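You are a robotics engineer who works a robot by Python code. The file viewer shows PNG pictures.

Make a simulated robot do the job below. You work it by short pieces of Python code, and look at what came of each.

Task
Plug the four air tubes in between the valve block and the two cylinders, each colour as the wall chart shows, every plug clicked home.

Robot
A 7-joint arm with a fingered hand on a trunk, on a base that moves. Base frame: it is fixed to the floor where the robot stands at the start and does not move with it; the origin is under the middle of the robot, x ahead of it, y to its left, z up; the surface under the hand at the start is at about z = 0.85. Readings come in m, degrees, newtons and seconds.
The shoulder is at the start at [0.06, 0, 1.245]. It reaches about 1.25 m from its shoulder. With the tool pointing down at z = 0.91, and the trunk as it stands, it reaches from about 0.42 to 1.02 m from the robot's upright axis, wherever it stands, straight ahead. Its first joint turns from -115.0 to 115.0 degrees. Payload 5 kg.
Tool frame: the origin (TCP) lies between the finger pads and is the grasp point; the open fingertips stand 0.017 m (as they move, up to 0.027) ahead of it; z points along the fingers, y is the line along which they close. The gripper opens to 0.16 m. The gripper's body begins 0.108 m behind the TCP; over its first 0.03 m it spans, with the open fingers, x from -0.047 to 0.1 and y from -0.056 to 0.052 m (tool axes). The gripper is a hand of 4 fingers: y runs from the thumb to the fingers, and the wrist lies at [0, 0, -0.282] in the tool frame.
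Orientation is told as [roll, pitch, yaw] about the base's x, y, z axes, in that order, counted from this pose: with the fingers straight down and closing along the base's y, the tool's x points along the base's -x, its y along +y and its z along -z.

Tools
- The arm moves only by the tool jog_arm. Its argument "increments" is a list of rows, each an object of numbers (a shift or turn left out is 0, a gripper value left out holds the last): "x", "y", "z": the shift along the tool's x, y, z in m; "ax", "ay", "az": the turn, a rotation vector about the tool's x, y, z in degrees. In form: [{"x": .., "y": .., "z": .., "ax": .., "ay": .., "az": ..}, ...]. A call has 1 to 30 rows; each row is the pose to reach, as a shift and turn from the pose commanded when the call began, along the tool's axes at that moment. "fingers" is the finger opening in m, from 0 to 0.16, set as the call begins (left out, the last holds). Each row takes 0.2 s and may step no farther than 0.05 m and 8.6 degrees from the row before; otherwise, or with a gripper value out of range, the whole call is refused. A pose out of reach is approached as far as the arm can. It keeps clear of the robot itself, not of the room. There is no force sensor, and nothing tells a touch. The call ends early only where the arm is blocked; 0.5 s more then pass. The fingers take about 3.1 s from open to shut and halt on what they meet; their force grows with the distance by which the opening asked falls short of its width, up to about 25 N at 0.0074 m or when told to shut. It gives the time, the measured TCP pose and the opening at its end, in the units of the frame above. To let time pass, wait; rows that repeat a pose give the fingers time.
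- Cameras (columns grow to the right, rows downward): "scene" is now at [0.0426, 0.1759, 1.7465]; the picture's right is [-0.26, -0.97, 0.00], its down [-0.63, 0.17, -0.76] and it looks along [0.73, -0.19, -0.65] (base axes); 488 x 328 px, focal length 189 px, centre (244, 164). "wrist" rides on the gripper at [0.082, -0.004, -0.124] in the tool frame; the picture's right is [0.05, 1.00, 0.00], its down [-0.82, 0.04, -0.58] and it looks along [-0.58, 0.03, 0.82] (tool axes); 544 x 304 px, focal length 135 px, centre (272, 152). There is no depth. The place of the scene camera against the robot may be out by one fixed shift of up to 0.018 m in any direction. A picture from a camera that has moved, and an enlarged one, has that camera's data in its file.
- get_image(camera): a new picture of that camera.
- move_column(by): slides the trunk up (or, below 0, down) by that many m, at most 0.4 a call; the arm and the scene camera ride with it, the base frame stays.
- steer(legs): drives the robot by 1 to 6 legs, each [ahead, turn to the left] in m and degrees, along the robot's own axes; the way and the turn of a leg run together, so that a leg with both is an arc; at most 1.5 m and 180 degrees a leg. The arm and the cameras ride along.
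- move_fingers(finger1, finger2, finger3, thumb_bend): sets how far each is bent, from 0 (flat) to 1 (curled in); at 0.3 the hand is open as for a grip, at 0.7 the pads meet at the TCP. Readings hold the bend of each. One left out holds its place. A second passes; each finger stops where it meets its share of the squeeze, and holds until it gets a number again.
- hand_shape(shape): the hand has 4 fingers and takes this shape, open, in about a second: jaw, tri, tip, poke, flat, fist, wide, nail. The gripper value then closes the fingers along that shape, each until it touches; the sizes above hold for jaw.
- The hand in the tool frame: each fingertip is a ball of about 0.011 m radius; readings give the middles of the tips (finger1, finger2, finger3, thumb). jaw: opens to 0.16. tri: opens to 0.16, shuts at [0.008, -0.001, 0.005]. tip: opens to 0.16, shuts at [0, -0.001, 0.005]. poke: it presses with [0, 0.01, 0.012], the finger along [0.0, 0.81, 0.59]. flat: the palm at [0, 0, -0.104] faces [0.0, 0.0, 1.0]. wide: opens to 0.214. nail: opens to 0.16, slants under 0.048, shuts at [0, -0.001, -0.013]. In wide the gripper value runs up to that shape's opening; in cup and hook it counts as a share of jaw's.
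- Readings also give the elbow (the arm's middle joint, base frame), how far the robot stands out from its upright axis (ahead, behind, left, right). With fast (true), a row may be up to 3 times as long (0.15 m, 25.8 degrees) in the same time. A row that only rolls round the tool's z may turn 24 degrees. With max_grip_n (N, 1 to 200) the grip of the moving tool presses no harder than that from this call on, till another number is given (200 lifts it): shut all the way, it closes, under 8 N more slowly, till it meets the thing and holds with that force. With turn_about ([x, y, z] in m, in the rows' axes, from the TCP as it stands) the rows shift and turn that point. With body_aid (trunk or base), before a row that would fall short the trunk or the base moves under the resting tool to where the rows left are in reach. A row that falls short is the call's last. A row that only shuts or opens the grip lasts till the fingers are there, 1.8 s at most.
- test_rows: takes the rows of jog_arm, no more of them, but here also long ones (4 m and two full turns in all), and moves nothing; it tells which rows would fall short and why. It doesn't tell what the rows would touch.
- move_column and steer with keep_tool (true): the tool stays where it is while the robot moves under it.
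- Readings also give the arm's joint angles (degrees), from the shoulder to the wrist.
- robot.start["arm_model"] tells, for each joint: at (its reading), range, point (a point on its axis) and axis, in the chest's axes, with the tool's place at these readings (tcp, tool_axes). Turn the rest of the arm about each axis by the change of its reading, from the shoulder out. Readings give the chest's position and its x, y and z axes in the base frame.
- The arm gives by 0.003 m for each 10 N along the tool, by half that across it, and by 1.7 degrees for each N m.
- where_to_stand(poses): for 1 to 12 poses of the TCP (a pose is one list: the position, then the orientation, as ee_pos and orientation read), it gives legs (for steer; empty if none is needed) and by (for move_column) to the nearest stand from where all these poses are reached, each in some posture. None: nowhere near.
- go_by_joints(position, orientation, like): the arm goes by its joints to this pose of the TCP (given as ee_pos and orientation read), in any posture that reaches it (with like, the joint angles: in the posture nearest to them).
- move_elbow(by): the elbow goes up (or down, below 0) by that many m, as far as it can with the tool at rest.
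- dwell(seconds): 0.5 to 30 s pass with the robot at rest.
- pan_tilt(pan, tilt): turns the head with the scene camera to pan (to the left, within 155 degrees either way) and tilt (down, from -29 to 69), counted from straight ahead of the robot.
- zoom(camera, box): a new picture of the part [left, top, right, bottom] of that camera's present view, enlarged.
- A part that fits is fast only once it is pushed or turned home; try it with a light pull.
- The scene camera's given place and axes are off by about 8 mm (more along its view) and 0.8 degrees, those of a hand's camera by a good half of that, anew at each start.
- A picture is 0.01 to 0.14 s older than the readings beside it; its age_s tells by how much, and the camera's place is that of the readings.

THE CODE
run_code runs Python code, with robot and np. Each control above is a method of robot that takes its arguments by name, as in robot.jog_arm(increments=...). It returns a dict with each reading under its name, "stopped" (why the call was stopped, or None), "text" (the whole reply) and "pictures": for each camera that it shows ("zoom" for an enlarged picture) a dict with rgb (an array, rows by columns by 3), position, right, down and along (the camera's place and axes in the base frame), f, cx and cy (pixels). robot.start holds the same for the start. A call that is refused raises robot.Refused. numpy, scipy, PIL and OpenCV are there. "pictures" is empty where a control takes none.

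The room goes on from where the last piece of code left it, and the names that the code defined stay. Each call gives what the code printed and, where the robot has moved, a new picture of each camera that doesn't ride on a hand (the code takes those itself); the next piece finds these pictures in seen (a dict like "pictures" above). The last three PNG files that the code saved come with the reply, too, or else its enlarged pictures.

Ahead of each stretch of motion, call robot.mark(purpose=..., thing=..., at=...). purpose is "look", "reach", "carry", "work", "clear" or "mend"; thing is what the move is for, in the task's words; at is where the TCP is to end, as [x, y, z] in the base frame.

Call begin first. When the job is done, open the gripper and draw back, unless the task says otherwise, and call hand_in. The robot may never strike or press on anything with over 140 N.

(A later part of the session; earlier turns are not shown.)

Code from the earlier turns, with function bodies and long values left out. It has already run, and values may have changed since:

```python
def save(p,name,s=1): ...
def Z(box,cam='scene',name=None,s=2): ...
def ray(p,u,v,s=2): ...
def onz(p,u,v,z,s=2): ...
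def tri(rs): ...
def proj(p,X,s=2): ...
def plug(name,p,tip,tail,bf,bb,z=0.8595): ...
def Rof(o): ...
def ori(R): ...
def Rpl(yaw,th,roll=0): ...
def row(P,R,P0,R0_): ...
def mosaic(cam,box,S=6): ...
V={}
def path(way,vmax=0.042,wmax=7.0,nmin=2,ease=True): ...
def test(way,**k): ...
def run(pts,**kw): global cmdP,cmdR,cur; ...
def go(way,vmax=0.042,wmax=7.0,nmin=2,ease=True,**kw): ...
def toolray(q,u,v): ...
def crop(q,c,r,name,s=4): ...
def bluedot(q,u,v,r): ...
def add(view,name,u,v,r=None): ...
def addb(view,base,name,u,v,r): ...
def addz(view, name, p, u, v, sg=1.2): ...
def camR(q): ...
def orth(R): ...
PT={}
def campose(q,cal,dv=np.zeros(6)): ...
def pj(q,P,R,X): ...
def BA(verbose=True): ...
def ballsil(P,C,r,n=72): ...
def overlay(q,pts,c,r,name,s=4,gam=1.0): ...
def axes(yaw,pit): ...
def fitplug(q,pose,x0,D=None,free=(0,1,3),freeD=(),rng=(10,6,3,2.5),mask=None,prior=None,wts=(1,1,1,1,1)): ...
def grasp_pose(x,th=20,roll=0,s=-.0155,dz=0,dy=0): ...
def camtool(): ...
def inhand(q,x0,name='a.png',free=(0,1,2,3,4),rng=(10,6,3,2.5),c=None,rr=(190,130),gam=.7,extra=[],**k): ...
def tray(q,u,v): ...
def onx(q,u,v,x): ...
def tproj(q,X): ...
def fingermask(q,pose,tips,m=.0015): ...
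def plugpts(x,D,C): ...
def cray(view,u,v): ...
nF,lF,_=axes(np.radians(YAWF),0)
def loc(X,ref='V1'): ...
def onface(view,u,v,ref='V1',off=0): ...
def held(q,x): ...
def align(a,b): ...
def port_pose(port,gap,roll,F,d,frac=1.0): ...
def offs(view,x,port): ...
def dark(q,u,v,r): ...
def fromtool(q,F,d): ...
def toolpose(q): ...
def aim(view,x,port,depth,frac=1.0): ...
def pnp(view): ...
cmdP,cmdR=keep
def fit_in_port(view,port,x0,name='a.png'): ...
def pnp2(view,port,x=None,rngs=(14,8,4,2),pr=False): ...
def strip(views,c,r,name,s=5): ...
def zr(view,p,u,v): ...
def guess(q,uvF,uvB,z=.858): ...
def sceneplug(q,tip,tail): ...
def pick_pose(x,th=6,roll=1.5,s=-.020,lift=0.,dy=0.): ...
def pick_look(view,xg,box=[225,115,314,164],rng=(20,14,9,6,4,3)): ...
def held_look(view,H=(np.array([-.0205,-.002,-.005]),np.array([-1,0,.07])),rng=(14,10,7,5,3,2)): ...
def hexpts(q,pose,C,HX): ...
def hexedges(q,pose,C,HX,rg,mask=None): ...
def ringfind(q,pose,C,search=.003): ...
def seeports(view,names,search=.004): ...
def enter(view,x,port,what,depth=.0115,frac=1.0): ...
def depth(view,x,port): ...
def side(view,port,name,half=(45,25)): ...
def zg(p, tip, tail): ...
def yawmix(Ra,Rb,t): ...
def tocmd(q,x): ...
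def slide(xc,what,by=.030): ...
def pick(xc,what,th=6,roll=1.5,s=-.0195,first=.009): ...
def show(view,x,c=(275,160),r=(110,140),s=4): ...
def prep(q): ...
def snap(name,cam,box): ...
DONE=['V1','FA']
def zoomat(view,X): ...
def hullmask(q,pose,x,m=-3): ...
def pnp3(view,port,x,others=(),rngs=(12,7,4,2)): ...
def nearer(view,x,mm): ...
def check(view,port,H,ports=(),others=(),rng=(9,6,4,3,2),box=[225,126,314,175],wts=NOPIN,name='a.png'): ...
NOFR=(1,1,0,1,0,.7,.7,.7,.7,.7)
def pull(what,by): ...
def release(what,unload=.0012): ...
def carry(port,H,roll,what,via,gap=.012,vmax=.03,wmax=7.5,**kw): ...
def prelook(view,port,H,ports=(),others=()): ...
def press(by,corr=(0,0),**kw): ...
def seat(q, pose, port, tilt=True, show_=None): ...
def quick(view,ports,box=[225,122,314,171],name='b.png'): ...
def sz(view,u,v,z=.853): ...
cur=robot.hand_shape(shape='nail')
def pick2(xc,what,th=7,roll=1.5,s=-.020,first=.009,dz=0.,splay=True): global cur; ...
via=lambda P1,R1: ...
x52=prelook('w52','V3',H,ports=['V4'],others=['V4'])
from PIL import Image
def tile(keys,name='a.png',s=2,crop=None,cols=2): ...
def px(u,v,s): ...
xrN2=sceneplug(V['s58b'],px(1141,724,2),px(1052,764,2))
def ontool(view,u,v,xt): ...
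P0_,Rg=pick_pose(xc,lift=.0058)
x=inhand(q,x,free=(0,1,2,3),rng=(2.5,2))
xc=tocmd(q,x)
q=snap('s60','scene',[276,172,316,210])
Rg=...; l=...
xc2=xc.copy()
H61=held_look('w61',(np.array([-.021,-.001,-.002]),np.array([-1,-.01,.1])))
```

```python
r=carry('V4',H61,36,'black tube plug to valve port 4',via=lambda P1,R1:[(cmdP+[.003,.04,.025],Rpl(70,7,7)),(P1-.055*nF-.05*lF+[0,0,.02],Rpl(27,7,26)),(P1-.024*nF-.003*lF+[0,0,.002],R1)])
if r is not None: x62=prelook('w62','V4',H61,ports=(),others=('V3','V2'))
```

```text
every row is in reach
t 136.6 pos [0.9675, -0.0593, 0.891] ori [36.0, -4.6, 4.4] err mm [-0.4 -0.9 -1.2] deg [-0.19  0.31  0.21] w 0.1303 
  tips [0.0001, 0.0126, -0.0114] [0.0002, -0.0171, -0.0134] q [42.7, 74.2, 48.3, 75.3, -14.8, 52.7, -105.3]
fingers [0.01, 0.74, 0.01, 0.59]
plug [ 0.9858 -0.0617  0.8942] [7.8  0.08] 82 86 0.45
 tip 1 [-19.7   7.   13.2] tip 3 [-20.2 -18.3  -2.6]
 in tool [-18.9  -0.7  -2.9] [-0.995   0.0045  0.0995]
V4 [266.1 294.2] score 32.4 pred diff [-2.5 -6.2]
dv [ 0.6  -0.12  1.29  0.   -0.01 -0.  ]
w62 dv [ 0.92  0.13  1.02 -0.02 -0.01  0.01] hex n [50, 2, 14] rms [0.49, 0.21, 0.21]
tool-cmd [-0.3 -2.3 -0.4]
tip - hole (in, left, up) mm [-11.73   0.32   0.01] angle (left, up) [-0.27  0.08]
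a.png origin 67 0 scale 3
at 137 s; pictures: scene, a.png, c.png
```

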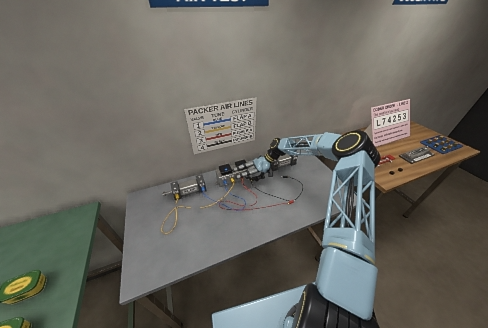

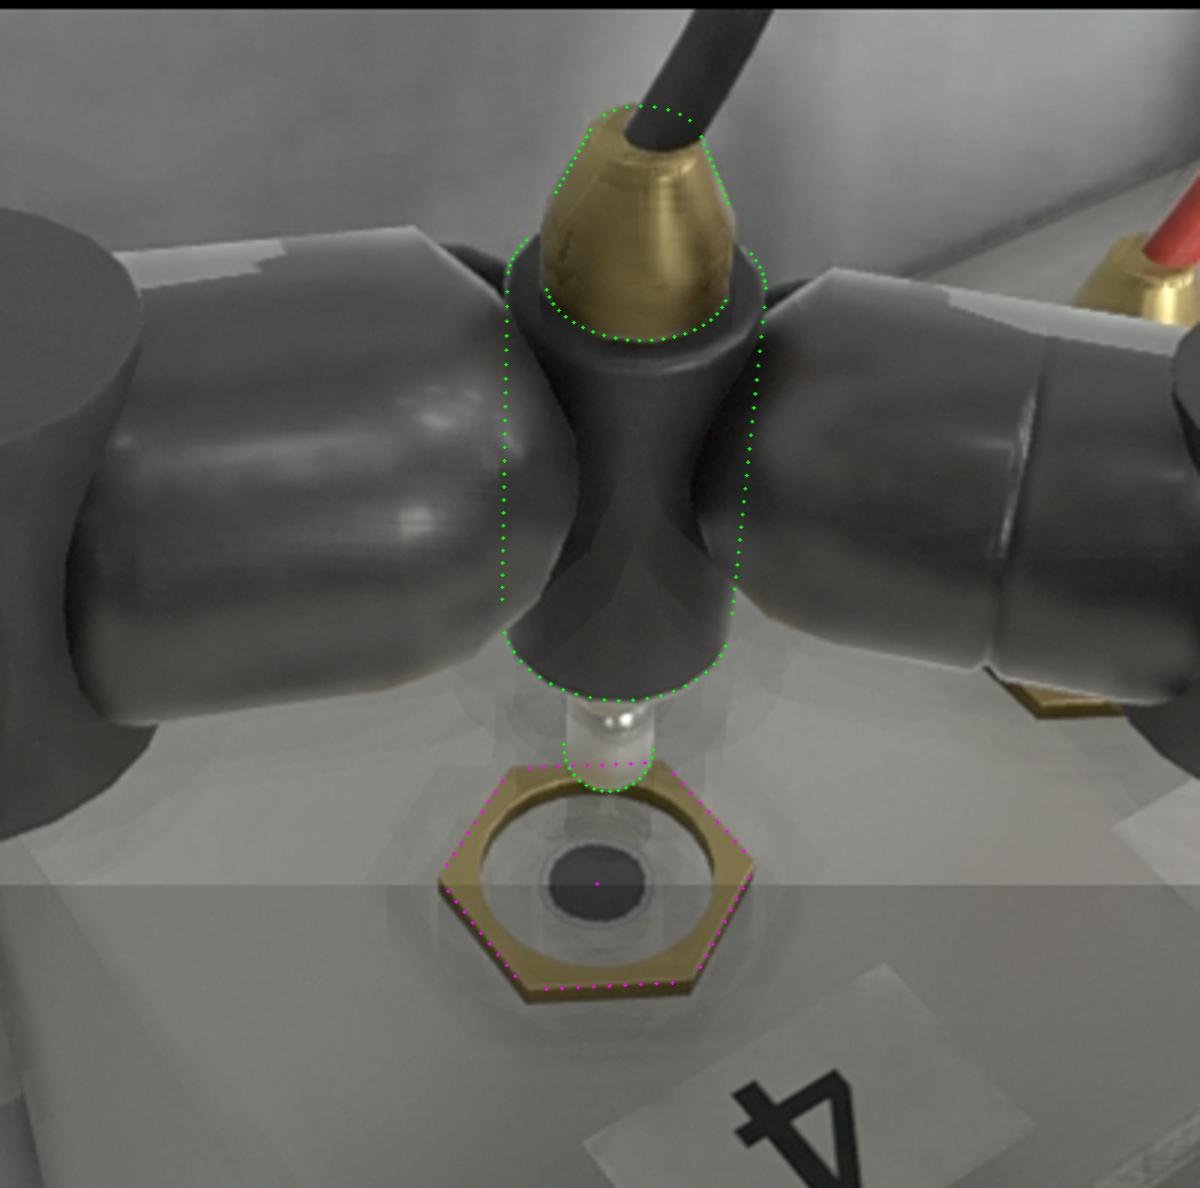

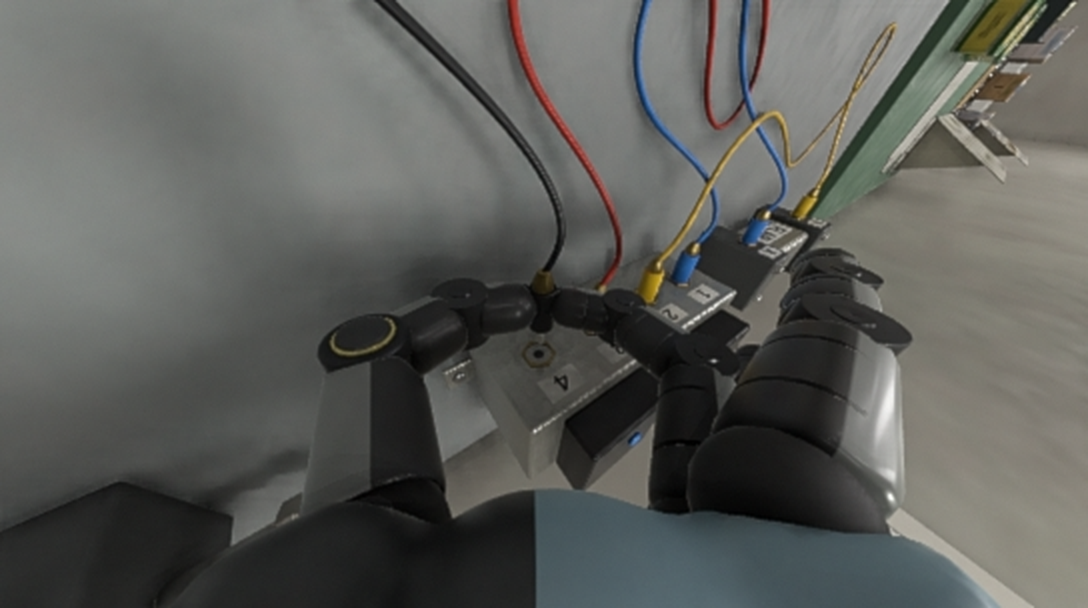

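```python
H62=held(V['w62'],x62)
enter('w62',nearer('w62',x62,0.6),'V4','black tube plug into valve port 4')
x63=check('w63','V4',H62,ports=(),others=('V3','V2'),box=[225,124,314,173])
```

```text
tip - hole (in, left, up) mm [-12.16   0.06   0.34] angle (left, up) [-0.27  0.08]
t 138.4 pos [0.9897, -0.0556, 0.8907] ori [36.0, -4.7, 4.4] err mm [-1.7 -0.3 -1.2] deg [-0.17  0.13 -0.06] w 0.1303 
  tips [0.0001, 0.0126, -0.0114] [0.0002, -0.0171, -0.0134] q [40.5, 75.6, 48.3, 70.7, -14.7, 54.9, -105.3]
plug [ 1.0093 -0.0584  0.8931] [ 8.64 -1.49] 63 67 0.41
 tip 1 [-19.9   6.9  13.3] tip 3 [-20.2 -18.4  -2.5]
 in tool [-18.7  -0.8  -2.1] [-0.9913 -0.0013  0.1313]
w63 dv [-1.14  0.2   1.02 -0.01 -0.    0.01] hex n [28, 0, 21] rms [0.27, 0.0, 0.19]
tool-cmd [-2.1 -2.2 -0.6]
tip - hole (in, left, up) mm [ 9.96  0.87 -1.54] angle (left, up) [ 0.58 -1.49]
depth on axis 8.5
a.png origin 124 55 scale 3
at 138 s; pictures: scene, a.png
```

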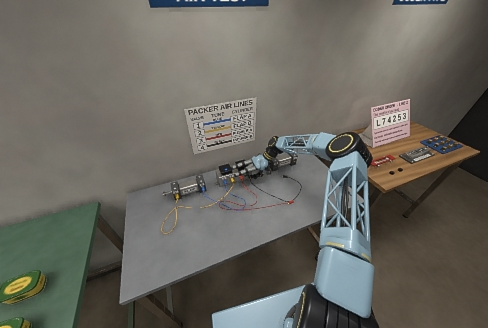

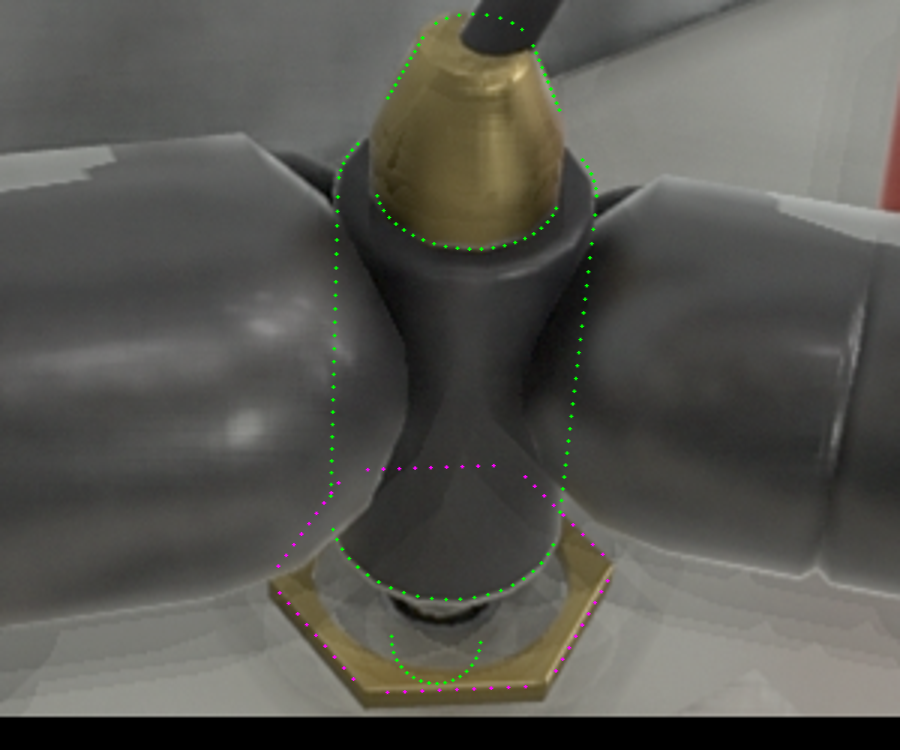

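```python
robot.mark(purpose='work',thing='press black tube plug home in valve port 4',at=list(map(float,cmdP+.013*nF)))
press(.0130,(-.0001,.0003))
snap('w64','wrist',[225,124,314,173])
tile(['w63','w64','w41','w54'],crop=(140,30,410,294),s=2)
print(np.round((V['w64']['position']-np.array(V['w63']['position']))@nF*1e3,1))
```

```text
t 139.9 pos [0.9978, -0.0545, 0.889] ori [36.0, -4.6, 4.4] err mm [-6.4 -0.9 -3.2] deg [-0.18  0.23 -0.06] w 0.1301 
  tips [0.0001, 0.0126, -0.0114] [-0.0004, -0.016, -0.0131] q [39.5, 76.3, 48.2, 68.6, -14.6, 55.9, -105.2]
8.2
at 140 s; pictures: scene, a.png
```

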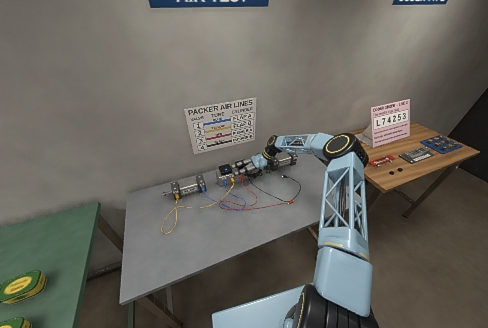

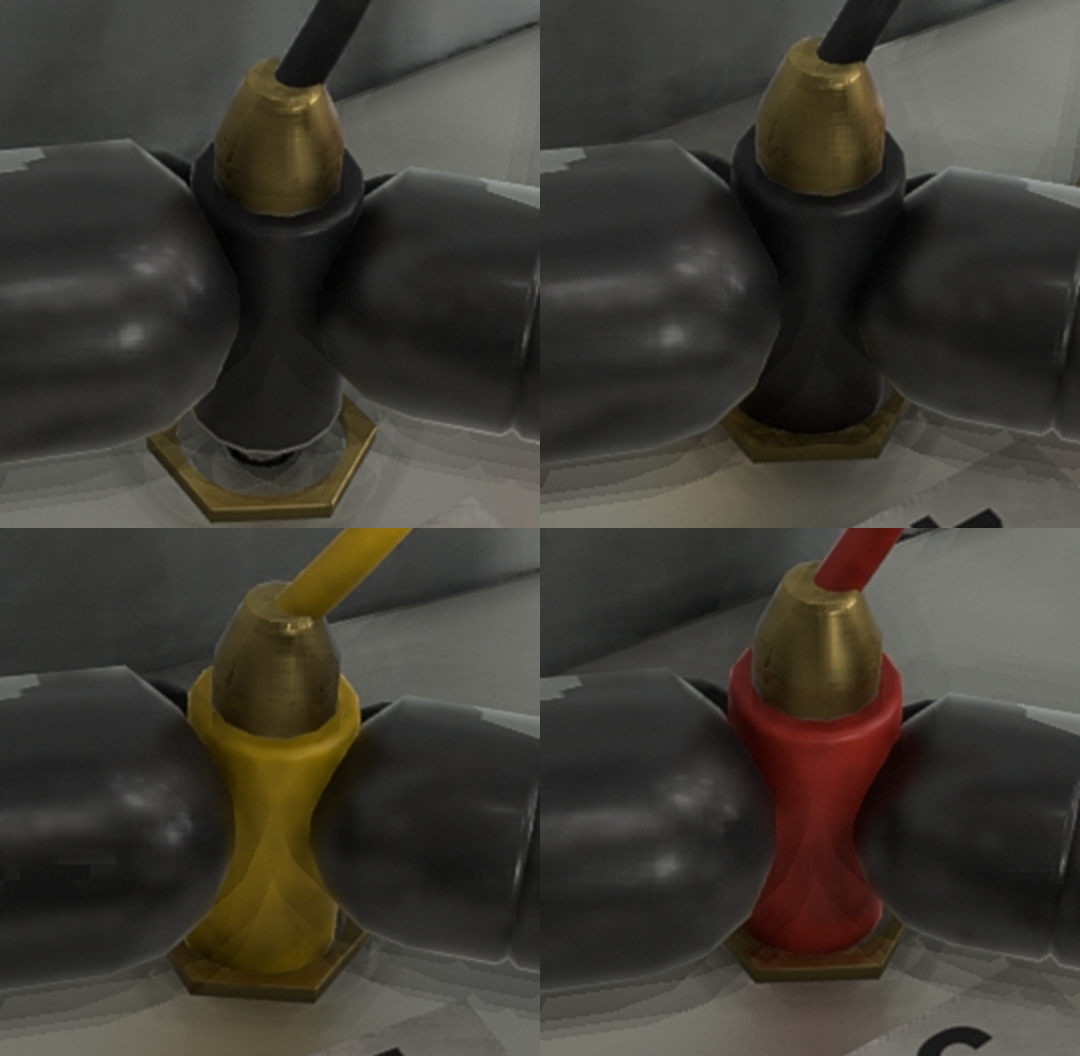

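```python
pull('black tube plug in valve port 4',.0088)
snap('w65','wrist',[225,124,314,173])
tile(['w64','w65'],crop=(140,30,410,294),s=2)
print(np.round((V['w65']['position']-np.array(V['w64']['position']))@nF*1e3,1))
```

```text
t 140.7 pos [0.9979, -0.055, 0.8909] ori [36.0, -4.8, 4.3] err mm [ 2.4 -0.2 -1.3] deg [-0.16  0.03 -0.16] w 0.1301 
  tips [0.0001, 0.0126, -0.0114] [-0.0004, -0.016, -0.0131] q [39.9, 75.9, 48.3, 69.5, -14.6, 55.3, -105.3]
-0.8
at 141 s; pictures: scene, a.png
```

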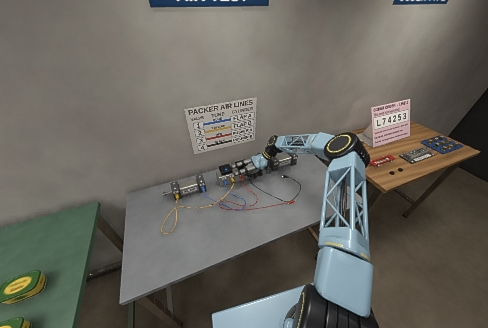

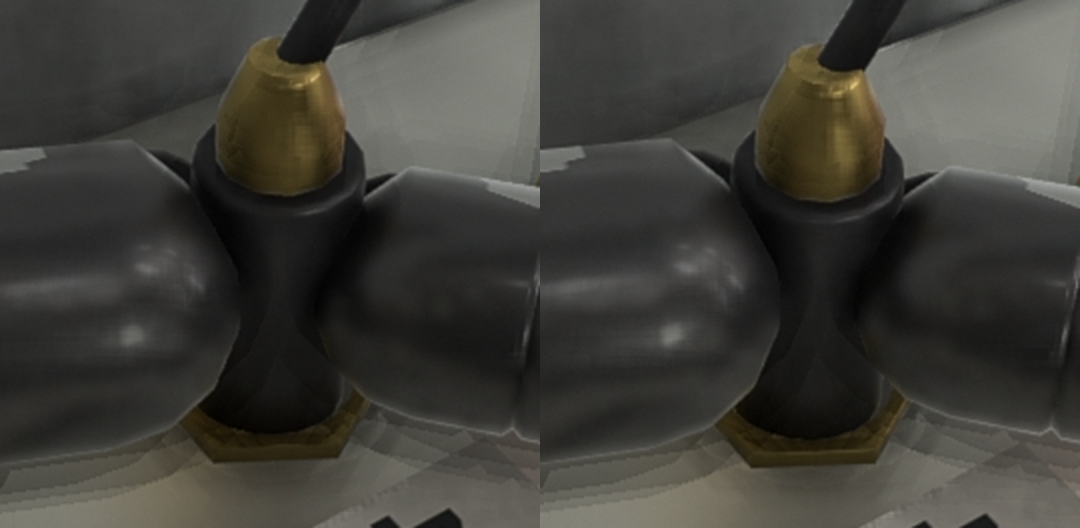

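```python
release('black tube plug in valve port 4',unload=.002)
r=check('w66','V4',H62,ports=(),others=('V3','V2'),wts=NOFR,box=[225,124,314,173],rng=(6,4,3,2))
DONE.append('V4')
q=snap('s66','scene',[255,160,315,212]); save(q,'b.png',3)
```

```text
t 142.0 pos [0.998, -0.0554, 0.8911] ori [36.0, -4.7, 4.3] err mm [ 0.5 -0.9 -1.1] deg [-0.17  0.13 -0.16] w 0.0214 
  tips [-0.0005, 0.0221, -0.0116] [0.0007, -0.0241, -0.0136] q [39.8, 76.0, 48.3, 69.2, -14.6, 55.5, -105.3]
plug [ 1.0171 -0.058   0.8942] [5.31 2.96] 104 106 0.34
 tip 1 [-18.6  13.6  19.8] tip 3 [-19.7 -25.   -5.6]
 in tool [-18.7  -0.6  -2.8] [-0.9993 -0.0028  0.0371]
w66 dv [-0.92  0.52  0.61 -0.01 -0.01  0.01] hex n [32, 4, 21] rms [0.76, 0.3, 0.22]
tool-cmd [-0.2 -2.1 -0.9]
tip - hole (in, left, up) mm [17.95 -0.41  0.37] angle (left, up) [-2.75  2.96]
depth on axis 17.7
a.png origin 125 58 scale 3
at 142 s; pictures: scene, a.png, b.png
```

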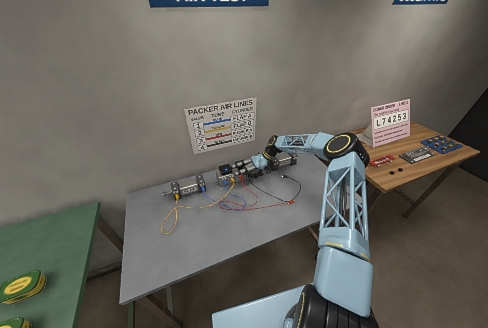

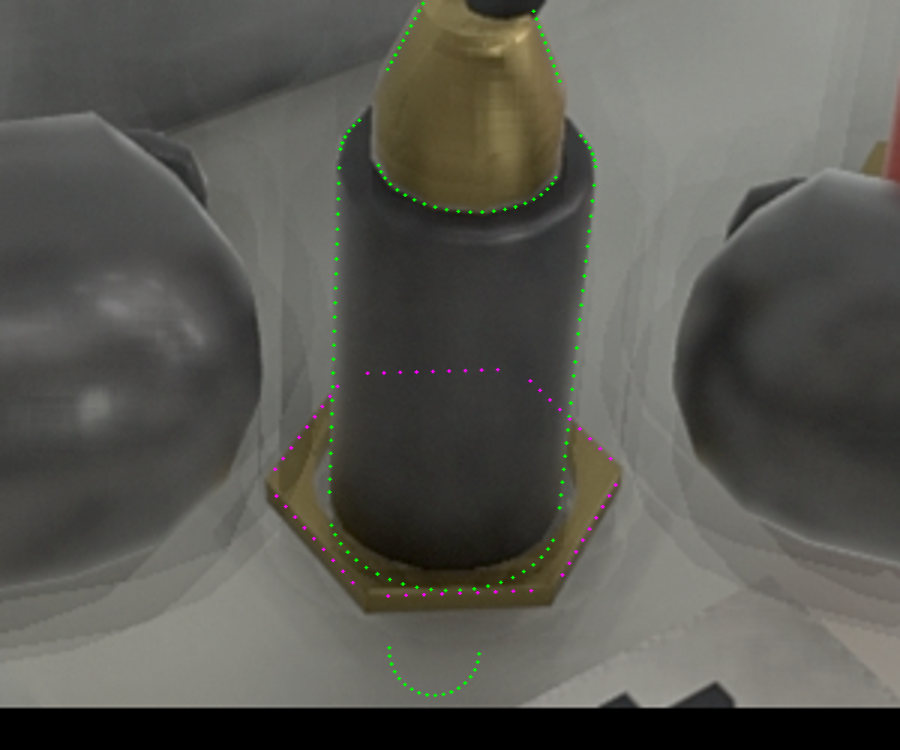

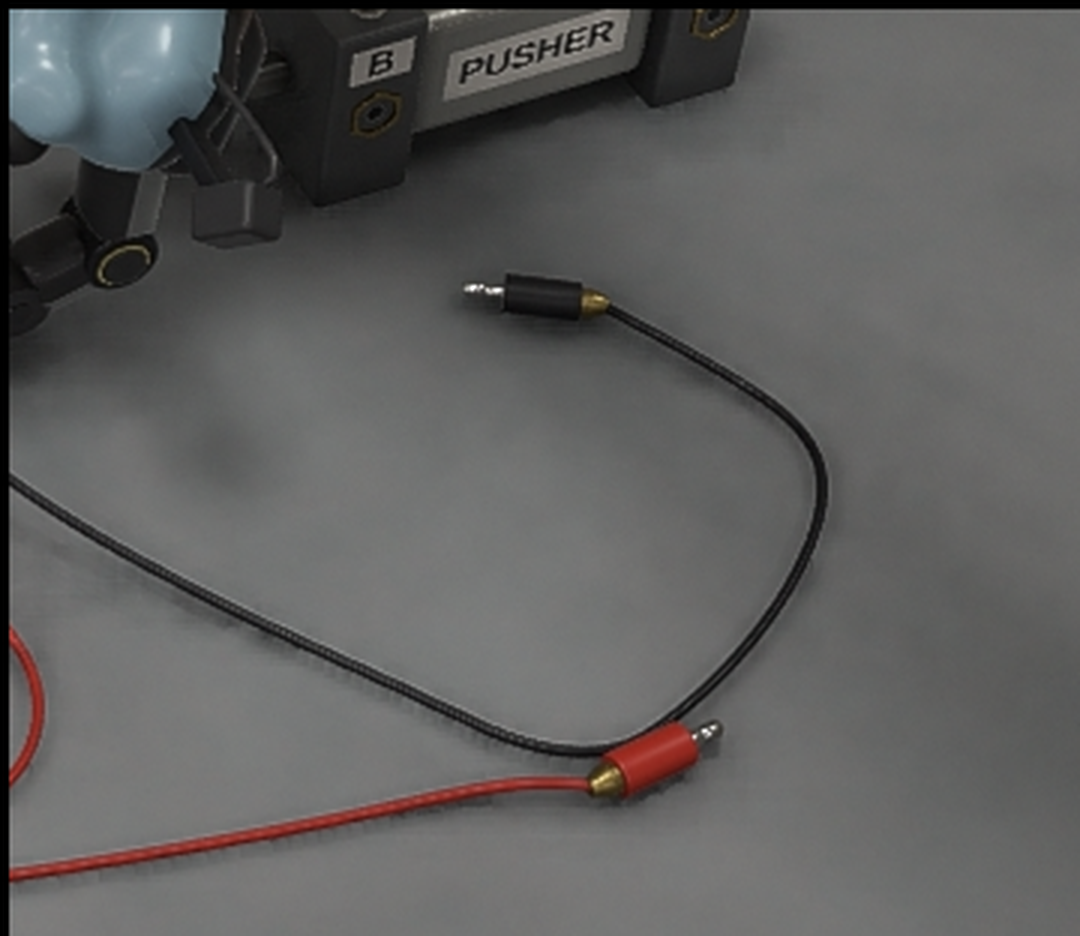

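```python
xkF3=sceneplug(V['s66'],px(463,289,3),px(609,304,3))
xrN3=sceneplug(V['s66'],px(722,726,3),px(588,786,3))
def thumbclr(P,R,opening_shift=0):
    for n,c,r in (('tip',[0,-.024,-.014],.0125),('j1',[0,-.043,-.026],.013),('j2-',[-.014,-.068,-.058],.014),('j2+',[.014,-.068,-.058],.014),('upper-',[-.014,-.058,-.085],.014)):
        p=P+R@np.array(c);v=p-PT['PB'];print(n,'front of PT plane %.1f'%(-(v@nF)*1e3-r*1e3),'lat %.1f'%(v@lF*1e3),'up %.1f'%(v[2]*1e3))
Pg,Rg=pick_pose(xkF3,7,1.5);thumbclr(Pg,Rg)
# cylinder body front: its lower edge / label
for n,(u,v),z in (('label centre',(535,55),.8952),('B hole',(377,114),.8952)):
    p=sz('s66',*px(u,v,3),z=z);print(n,np.round([(p-PT['PB'])@nF*1e3,(p-PT['PB'])@lF*1e3],1))
```

```text
scene plug [ 0.9764 -0.2918  0.858 ] 67.15651666862172
scene plug [ 0.7709 -0.2649  0.858 ] -77.6859187582632
tip front of PT plane 48.9 lat -48.1 up -30.9
j1 front of PT plane 32.6 lat -59.3 up -19.5
j2- front of PT plane 4.3 lat -64.0 up 13.3
j2+ front of PT plane 18.6 lat -87.8 up 9.9
upper- front of PT plane 13.9 lat -62.0 up 40.4
label centre [  6.6 -72.8]
B hole [ 0.  -0.3]
at 142 s; pictures: none, as the robot has not moved
```

```python
Ph,Rh=pick_pose(xkF3,lift=.022)
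p1=cmdP-.01*nF-.018*cmdR[:,2]; p2=cmdP-.05*nF+[0,0,.045]-.018*lF
way=[(p1,cmdR),(p2,Rpl(11,5.5,30)),(np.array([.94,-.195,.945]),Rpl(42,6,13)),(Ph+[-.008,.012,.032],Rpl(65,6,2.5)),(Ph,Rh)]
r=robot.test_rows(increments=[row(P,R,cmdP,cmdR) for P,R in path(way,vmax=.04,wmax=7.5)]);print(r['text'])
if r['text'].startswith('every row'):
    robot.mark(purpose='reach',thing='black tube plug (other end)',at=list(map(float,Ph)))
    go(way,vmax=.04,wmax=7.5)
    xc=pick_look('w67',xkF3)
    Image.fromarray(V['w67']['full']).resize((1088,608),Image.LANCZOS).save('c.png')
```

```text
every row is in reach
fingertips at the last pose, as now bent (base frame): [[0.84, -0.289, 0.887], [0.946, -0.301, 0.885], [0.863, -0.234, 0.893], [0.99, -0.32, 0.885]]
t 144.9 pos [0.9649, -0.3093, 0.874] ori [1.7, -5.9, 66.9] err mm [-2.3 -1.1  1.1] deg [-0.02  0.21 -0.08] w 0.0235 
  tips [-0.0005, 0.0221, -0.0116] [0.0003, -0.0242, -0.0139] q [45.9, 72.7, 44.9, 67.2, -44.4, 58.5, -157.4]
plug [ 0.9764 -0.2906  0.858 ] [65.4  0. ] 103 146 0.56
 tip 1 [-21.4  22.9  27.3] tip 3 [-21.2 -23.4  28.1]
 in tool [-18.4  -2.2  17. ] [-0.9943 -0.0273  0.1033]
plug [ 0.9766 -0.29    0.8572] [65.27  0.  ] 112 146 0.52
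 tip 1 [-22.1  22.9  28.1] tip 3 [-21.8 -23.5  28.9]
 in tool [-19.   -2.2  17.9] [-0.9942 -0.0297  0.1032]
a.png origin 81 40 scale 3
in cmd frame [ 0.9769 -0.2898  0.8571] 65.45451967324662
at 145 s; pictures: scene, a.png, c.png
```

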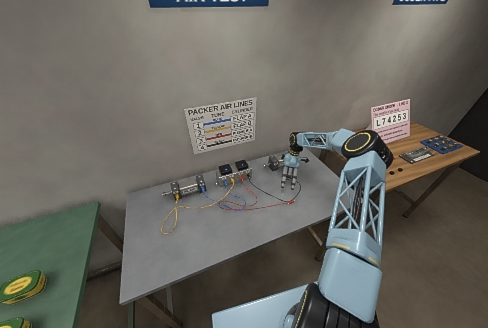

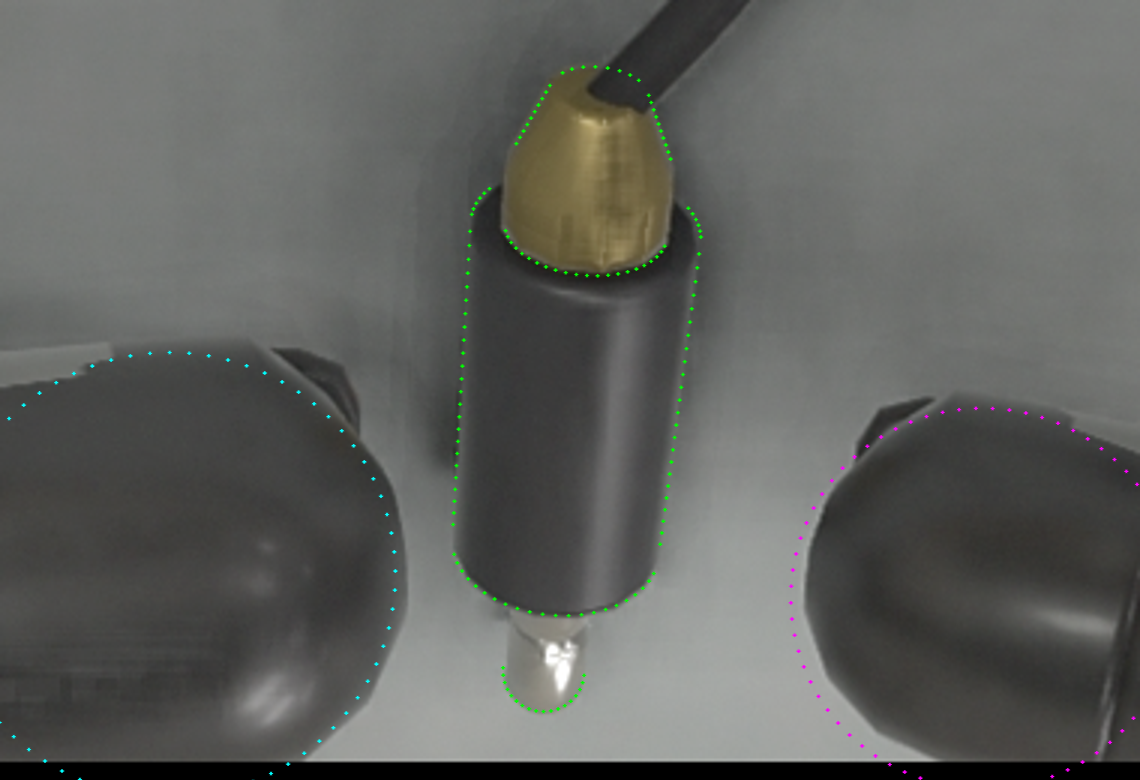

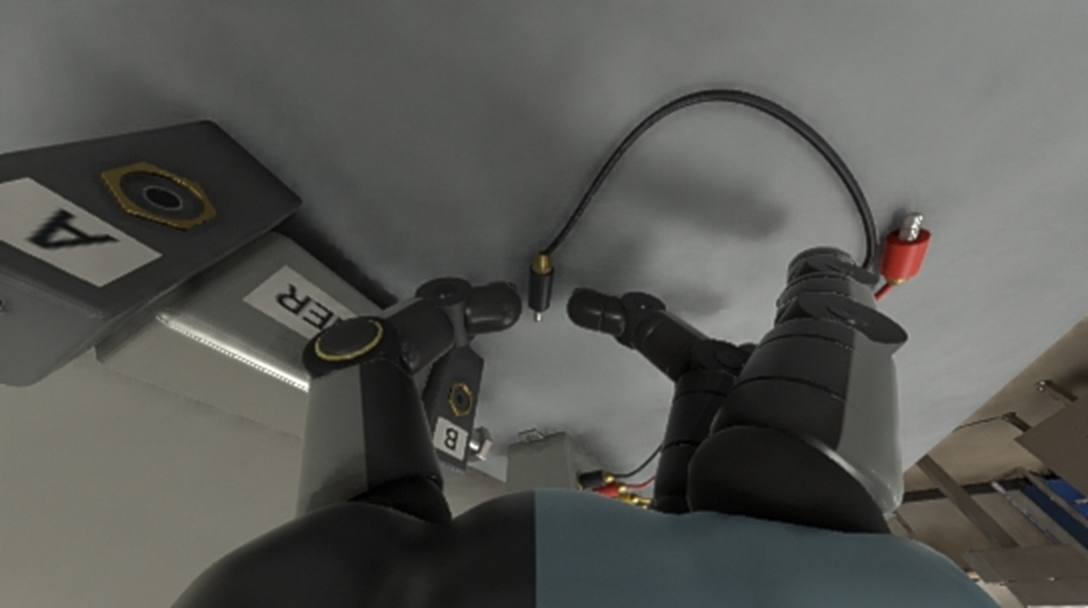

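```python
r=pick2(xc,'black tube plug (other end)',th=7,roll=1.5,first=.009,splay=False)
H68=held_look('w68',(np.array([-.0195,-.001,-.0025]),np.array([-1,0,.105])))
print(H68,cur['fingertips'],cur['bend'])
P1,R1=port_pose('PB',-.017,6,*H68)
for t in cur['fingertips']:
    v=P1+R1@np.array(t)-PT['PB'];print(np.round(np.array([v@nF,v@lF,v[2]])*1e3,1))
for n,(u,v) in (('nut left',(617,370)),('nut centre',(648,370)),('rod root',(785,333))):
    p=sz('s58c',*px(u,v,4),z=.8952);print(n,np.round([(p-PT['PB'])@nF*1e3,(p-PT['PB'])@lF*1e3],1))
```

```text
t 146.0 pos [0.966, -0.3058, 0.8499] ori [1.5, -6.9, 64.9] err mm [-1.3 -0.2 -1. ] deg [-0.09  0.03 -0.37] w 0.0235 
  tips [-0.0005, 0.0221, -0.0116] [0.0003, -0.0242, -0.0139] q [46.2, 74.8, 45.5, 66.9, -45.6, 57.1, -155.5]
t 147.3 pos [0.9657, -0.3059, 0.85] ori [1.5, -6.9, 64.9] err mm [-1.6 -0.3 -0.9] deg [-0.09  0.03 -0.37] w 0.0092 
  tips [-0.0002, 0.0137, -0.0127] [0.0003, -0.0191, -0.0138] q [46.2, 74.8, 45.5, 66.9, -45.6, 57.1, -155.5]
t 148.1 pos [0.9676, -0.3064, 0.8618] ori [1.5, -6.9, 64.9] err mm [ 0.3 -0.8 -1.1] deg [-0.09  0.03 -0.37] w 0.0086 
  tips [-0.0002, 0.0137, -0.0127] [0.0004, -0.0183, -0.0142] q [46.4, 73.9, 45.7, 67.3, -45.2, 57.5, -155.5]
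t 149.1 pos [0.9674, -0.3061, 0.876] ori [1.5, -6.9, 64.9] err mm [ 0.1 -0.5 -0.9] deg [-0.09  0.03 -0.37] w 0.0055 
  tips [-0.0011, 0.0133, -0.0125] [-0.0001, -0.0156, -0.0132] q [46.7, 72.9, 46.0, 67.7, -44.7, 58.2, -155.5]
plug [ 0.9777 -0.2889  0.8814] [64.19  0.93] 59 84 0.57
 tip 1 [-19.5  14.1   8.4] tip 3 [-20.1 -14.8   8.2]
 in tool [-19.4  -1.4  -2.5] [-0.9944 -0.0172  0.1039]
plug [ 0.9779 -0.2883  0.8809] [64.17  2.14] 81 82 0.42
 tip 1 [-20.   14.    9.3] tip 3 [-20.6 -14.9   9.1]
 in tool [-20.   -1.3  -2. ] [-0.9964 -0.017   0.0828]
a.png origin 83 34 scale 3
(array([-0.02  , -0.0013, -0.002 ]), array([-0.9964, -0.017 ,  0.0828])) [[0.0302, 0.097, 0.0037], [-0.0011, 0.0133, -0.0125], [-0.0303, 0.0975, 0.0038], [-0.0001, -0.0156, -0.0132]] [0.25, 0.74, 0.25, 0.59]
[-50.1  97.9   0.3]
[-18.8  13.3  10.3]
[10.2 98.9  5.4]
[-19.4 -15.6   8. ]
nut left [40.  71.5]
nut centre [36.6 63.4]
rod root [35.9 20.1]
at 149 s; pictures: scene, a.png
```

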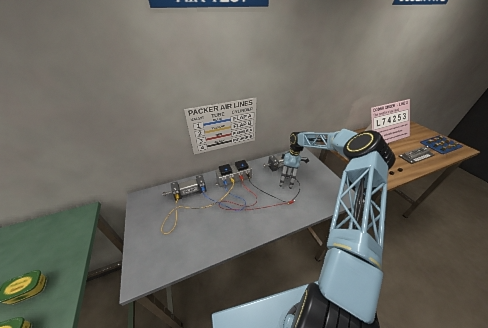

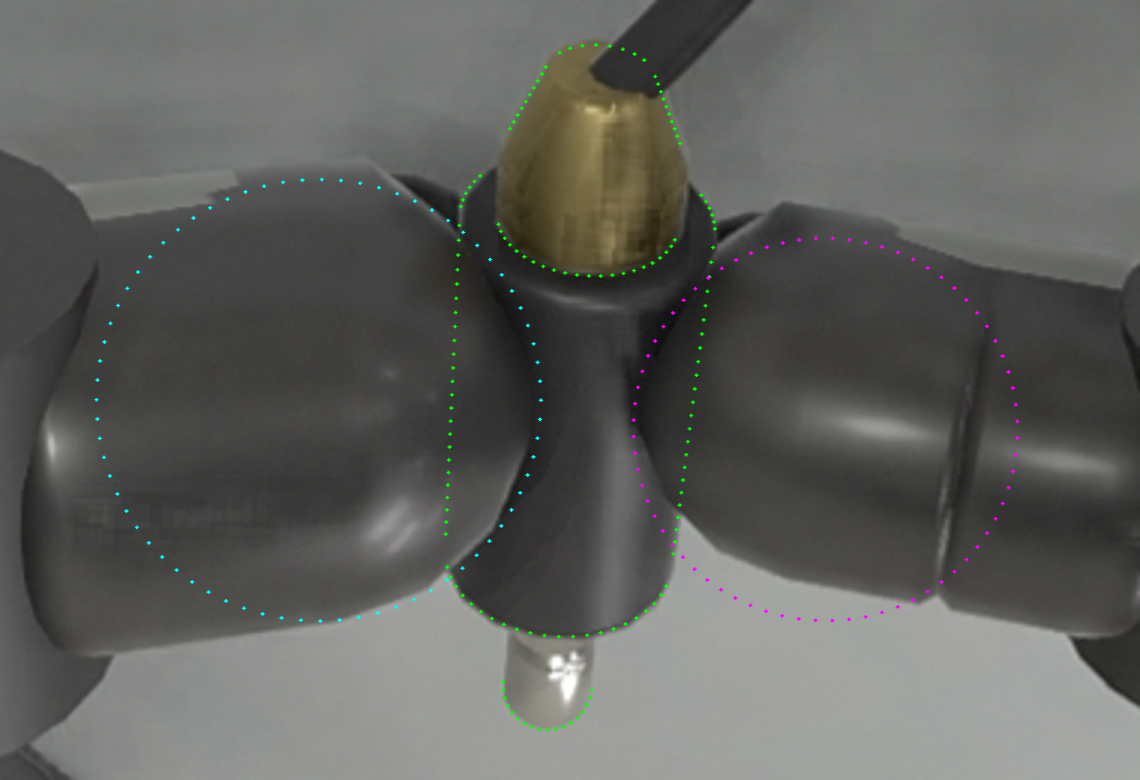

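```python
viaB=lambda P1,R1:[(cmdP+[.001,.012,.011],Rpl(44,6,3)),(P1-.011*nF-.005*lF+[0,0,.001],Rpl(17,5,5.5))]
P1,R1=port_pose('PB',.012,6,*H68)
pts=path(viaB(P1,R1)+[(P1,R1)],vmax=.03,wmax=7.5)
for P,R in pts:
    print([round(-((P+R@np.array(c)-PT['PB'])@nF+r_)*1e3,1) for c,r_ in (([-.014,-.064,-.058],.014),([-.036,-.001,0],0))],end=' ')
r=carry('PB',H68,6,'black tube plug to pusher port B',via=viaB)
if r is not None: x69=prelook('w69','PB',H68,ports=(),others=())
```

```text
[np.float64(9.6), np.float64(58.6)] [np.float64(13.0), np.float64(54.3)] [np.float64(17.0), np.float64(50.1)] [np.float64(21.1), np.float64(45.7)] [np.float64(23.4), np.float64(39.1)] [np.float64(24.4), np.float64(31.2)] [np.float64(25.1), np.float64(22.9)] [np.float64(24.3), np.float64(15.8)] [np.float64(23.4), np.float64(11.7)] every row is in reach
t 151.4 pos [0.9943, -0.2672, 0.8892] ori [5.9, -4.7, 8.7] err mm [-1.1 -1.3 -3.4] deg [-0.1   0.11  0.15] w 0.0055 
  tips [-0.0011, 0.0133, -0.0125] [-0.0001, -0.0156, -0.0132] q [39.0, 67.9, 35.4, 68.1, -32.2, 52.3, -102.3]
nail [0.27, 0.74, 0.26, 0.59]
plug [ 1.0171 -0.2651  0.8933] [7.98 1.07] 78 84 0.36
 tip 1 [-21.   13.   11.8] tip 3 [-21.6 -15.8   9.5]
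 in tool [-21.2  -1.2  -0.8] [-0.9979 -0.0182  0.0628]
PB [258.7 298.9] score 30.6 pred diff [2.3 0.5]
dv [-0.   -0.48 -0.1   0.    0.   -0.01]
w69 dv [ 0.62 -0.34 -0.68  0.   -0.01 -0.  ] hex n [50] rms [0.3]
tool-cmd [ 1.1 -1.6 -2.4]
tip - hole (in, left, up) mm [-9.7   0.89 -2.16] angle (left, up) [-0.09  1.08]
a.png origin 67 0 scale 3
at 151 s; pictures: scene, a.png, c.png
```

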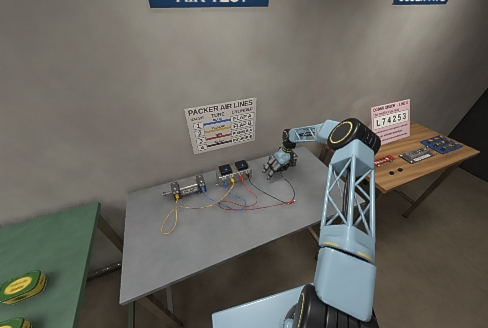

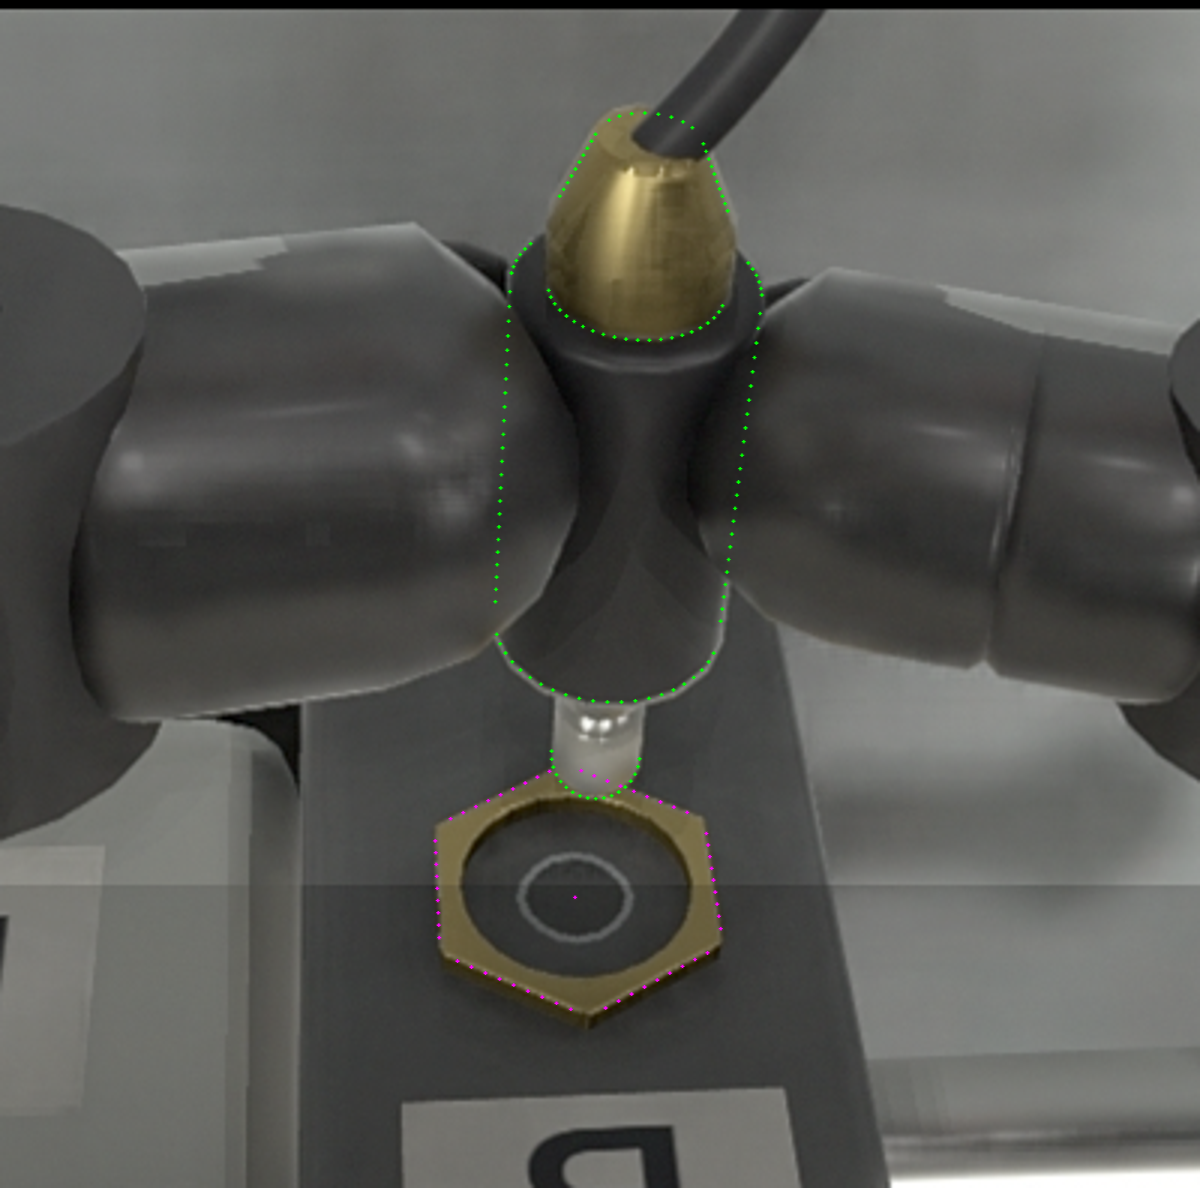

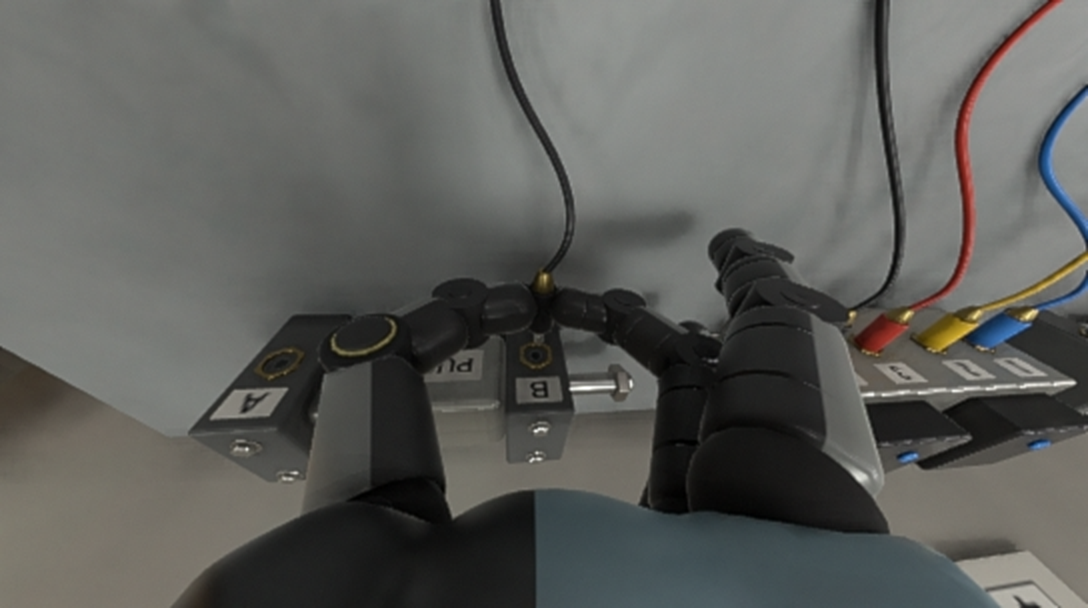

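```python
def pinchz(q,x):
    F,d=held(q,x);return (F-d*F[0]/d[0])[2]*1e3,d[2]
for k,x in (('w52',x52),('w62',x62),('w69',x69)): print(k,pinchz(V[k],x),np.round(held(V[k],x)[0]*1e3,1))
q=V['w69']
for z0 in (-3.5,-4.5):
    xx=inhand(q,x69,rng=(4,3,2),prior=lambda x:[(pinchz(q,x)[0]-z0)*10],name='a.png');print(pinchz(q,xx));offs('w69',xx,'PB')
s=snap('s69','scene',[268,150,298,180]);save(s,'b.png',5)
```

```text
w52 (np.float64(-4.208967398079451), np.float64(0.15168060042153608)) [-18.8  -1.5  -1.3]
w62 (np.float64(-4.752560091584189), np.float64(0.09946953166025292)) [-18.9  -0.7  -2.9]
w69 (np.float64(-2.137445631281073), np.float64(0.06284995075630946)) [-21.2  -1.2  -0.8]
plug [ 1.0169 -0.2652  0.8935] [8.01 0.89] 79 84 0.37
 tip 1 [-20.8  13.   11.5] tip 3 [-21.4 -15.8   9.2]
 in tool [-21.   -1.2  -1. ] [-0.9977 -0.0179  0.066 ]
a.png origin 84 23 scale 3
(np.float64(-2.421937541549985), np.float64(0.06596363560858089))
tip - hole (in, left, up) mm [-9.94  0.86 -2.  ] angle (left, up) [-0.06  0.91]
plug [ 1.017  -0.2652  0.8934] [8.   0.99] 78 84 0.35
 tip 1 [-20.9  13.   11.7] tip 3 [-21.5 -15.8   9.3]
 in tool [-21.1  -1.2  -0.9] [-0.9978 -0.018   0.0642]
a.png origin 84 23 scale 3
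(np.float64(-2.2726965358708697), np.float64(0.06421146172940788))
tip - hole (in, left, up) mm [-9.81  0.87 -2.08] angle (left, up) [-0.07  1.  ]
at 151 s; pictures: a.png, b.png
```

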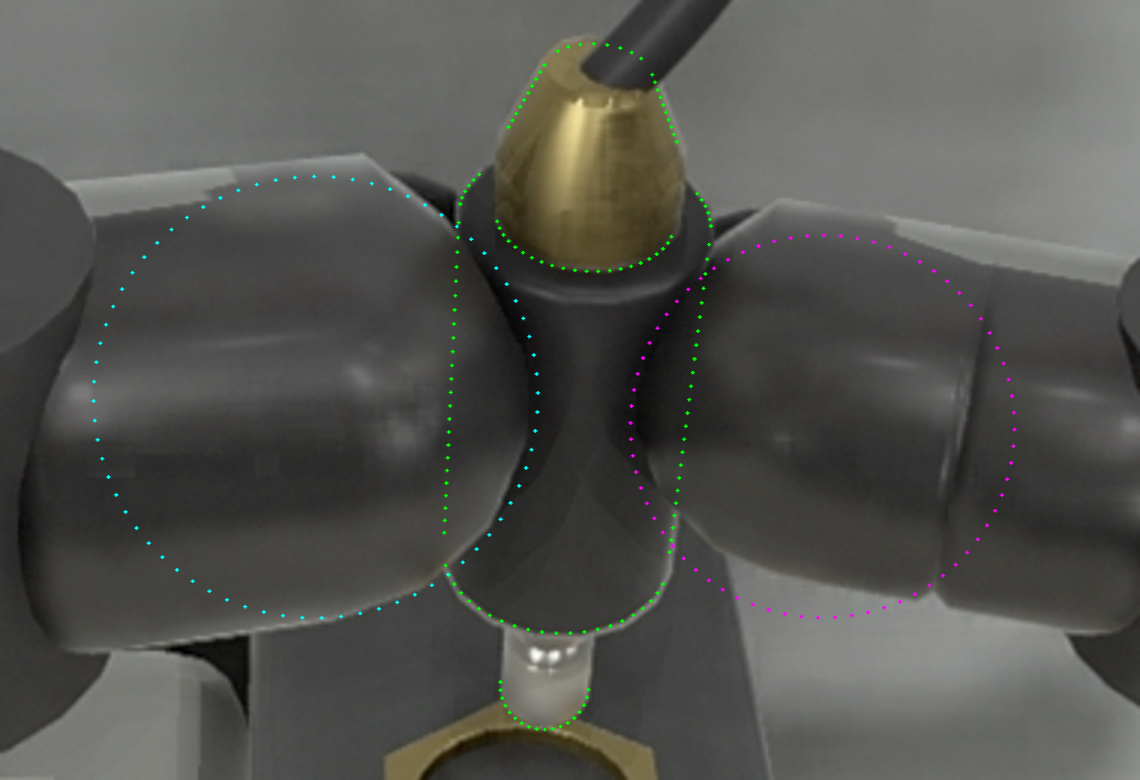

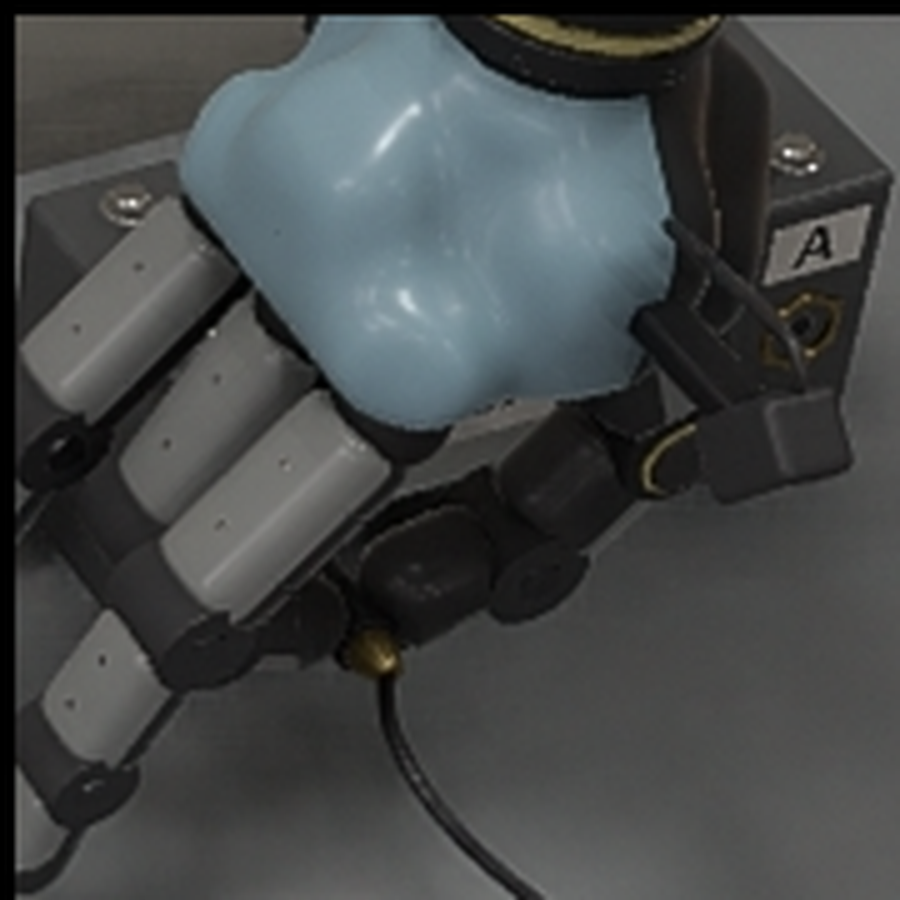

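```python
xn=nearer('w69',x69,2.2);print(pinchz(V['w69'],xn))
H69=held(V['w69'],xn)
enter('w69',xn,'PB','black tube plug into pusher port B')
x70=check('w70','PB',H69,ports=(),others=(),box=[225,124,314,173])
```

```text
(np.float64(-3.73670915453589), np.float64(0.06284995075630946))
tip - hole (in, left, up) mm [-11.25   0.66  -0.61] angle (left, up) [-0.09  1.08]
t 153.1 pos [1.0149, -0.2631, 0.8902] ori [5.9, -3.5, 8.8] err mm [-3.1  0.3 -3.6] deg [-0.13  0.23  0.16] w 0.005 
  tips [-0.0011, 0.0133, -0.0125] [-0.0001, -0.0156, -0.0132] q [36.6, 70.2, 35.2, 62.0, -31.8, 56.4, -103.2]
plug [ 1.0355 -0.2637  0.8957] [ 9.14 -1.91] 60 66 0.46
 tip 1 [-19.2  13.3  10. ] tip 3 [-20.1 -15.5   7.6]
 in tool [-19.3  -1.   -2.1] [-0.9954 -0.0052  0.0958]
w70 dv [-0.1  -0.13 -1.36  0.   -0.   -0.01] hex n [30] rms [0.37]
tool-cmd [-1.9 -1.9 -2.7]
tip - hole (in, left, up) mm [ 8.07  0.31 -1.23] angle (left, up) [ 1.06 -1.91]
depth on axis 7.3
a.png origin 125 56 scale 3
at 153 s; pictures: scene, a.png
```

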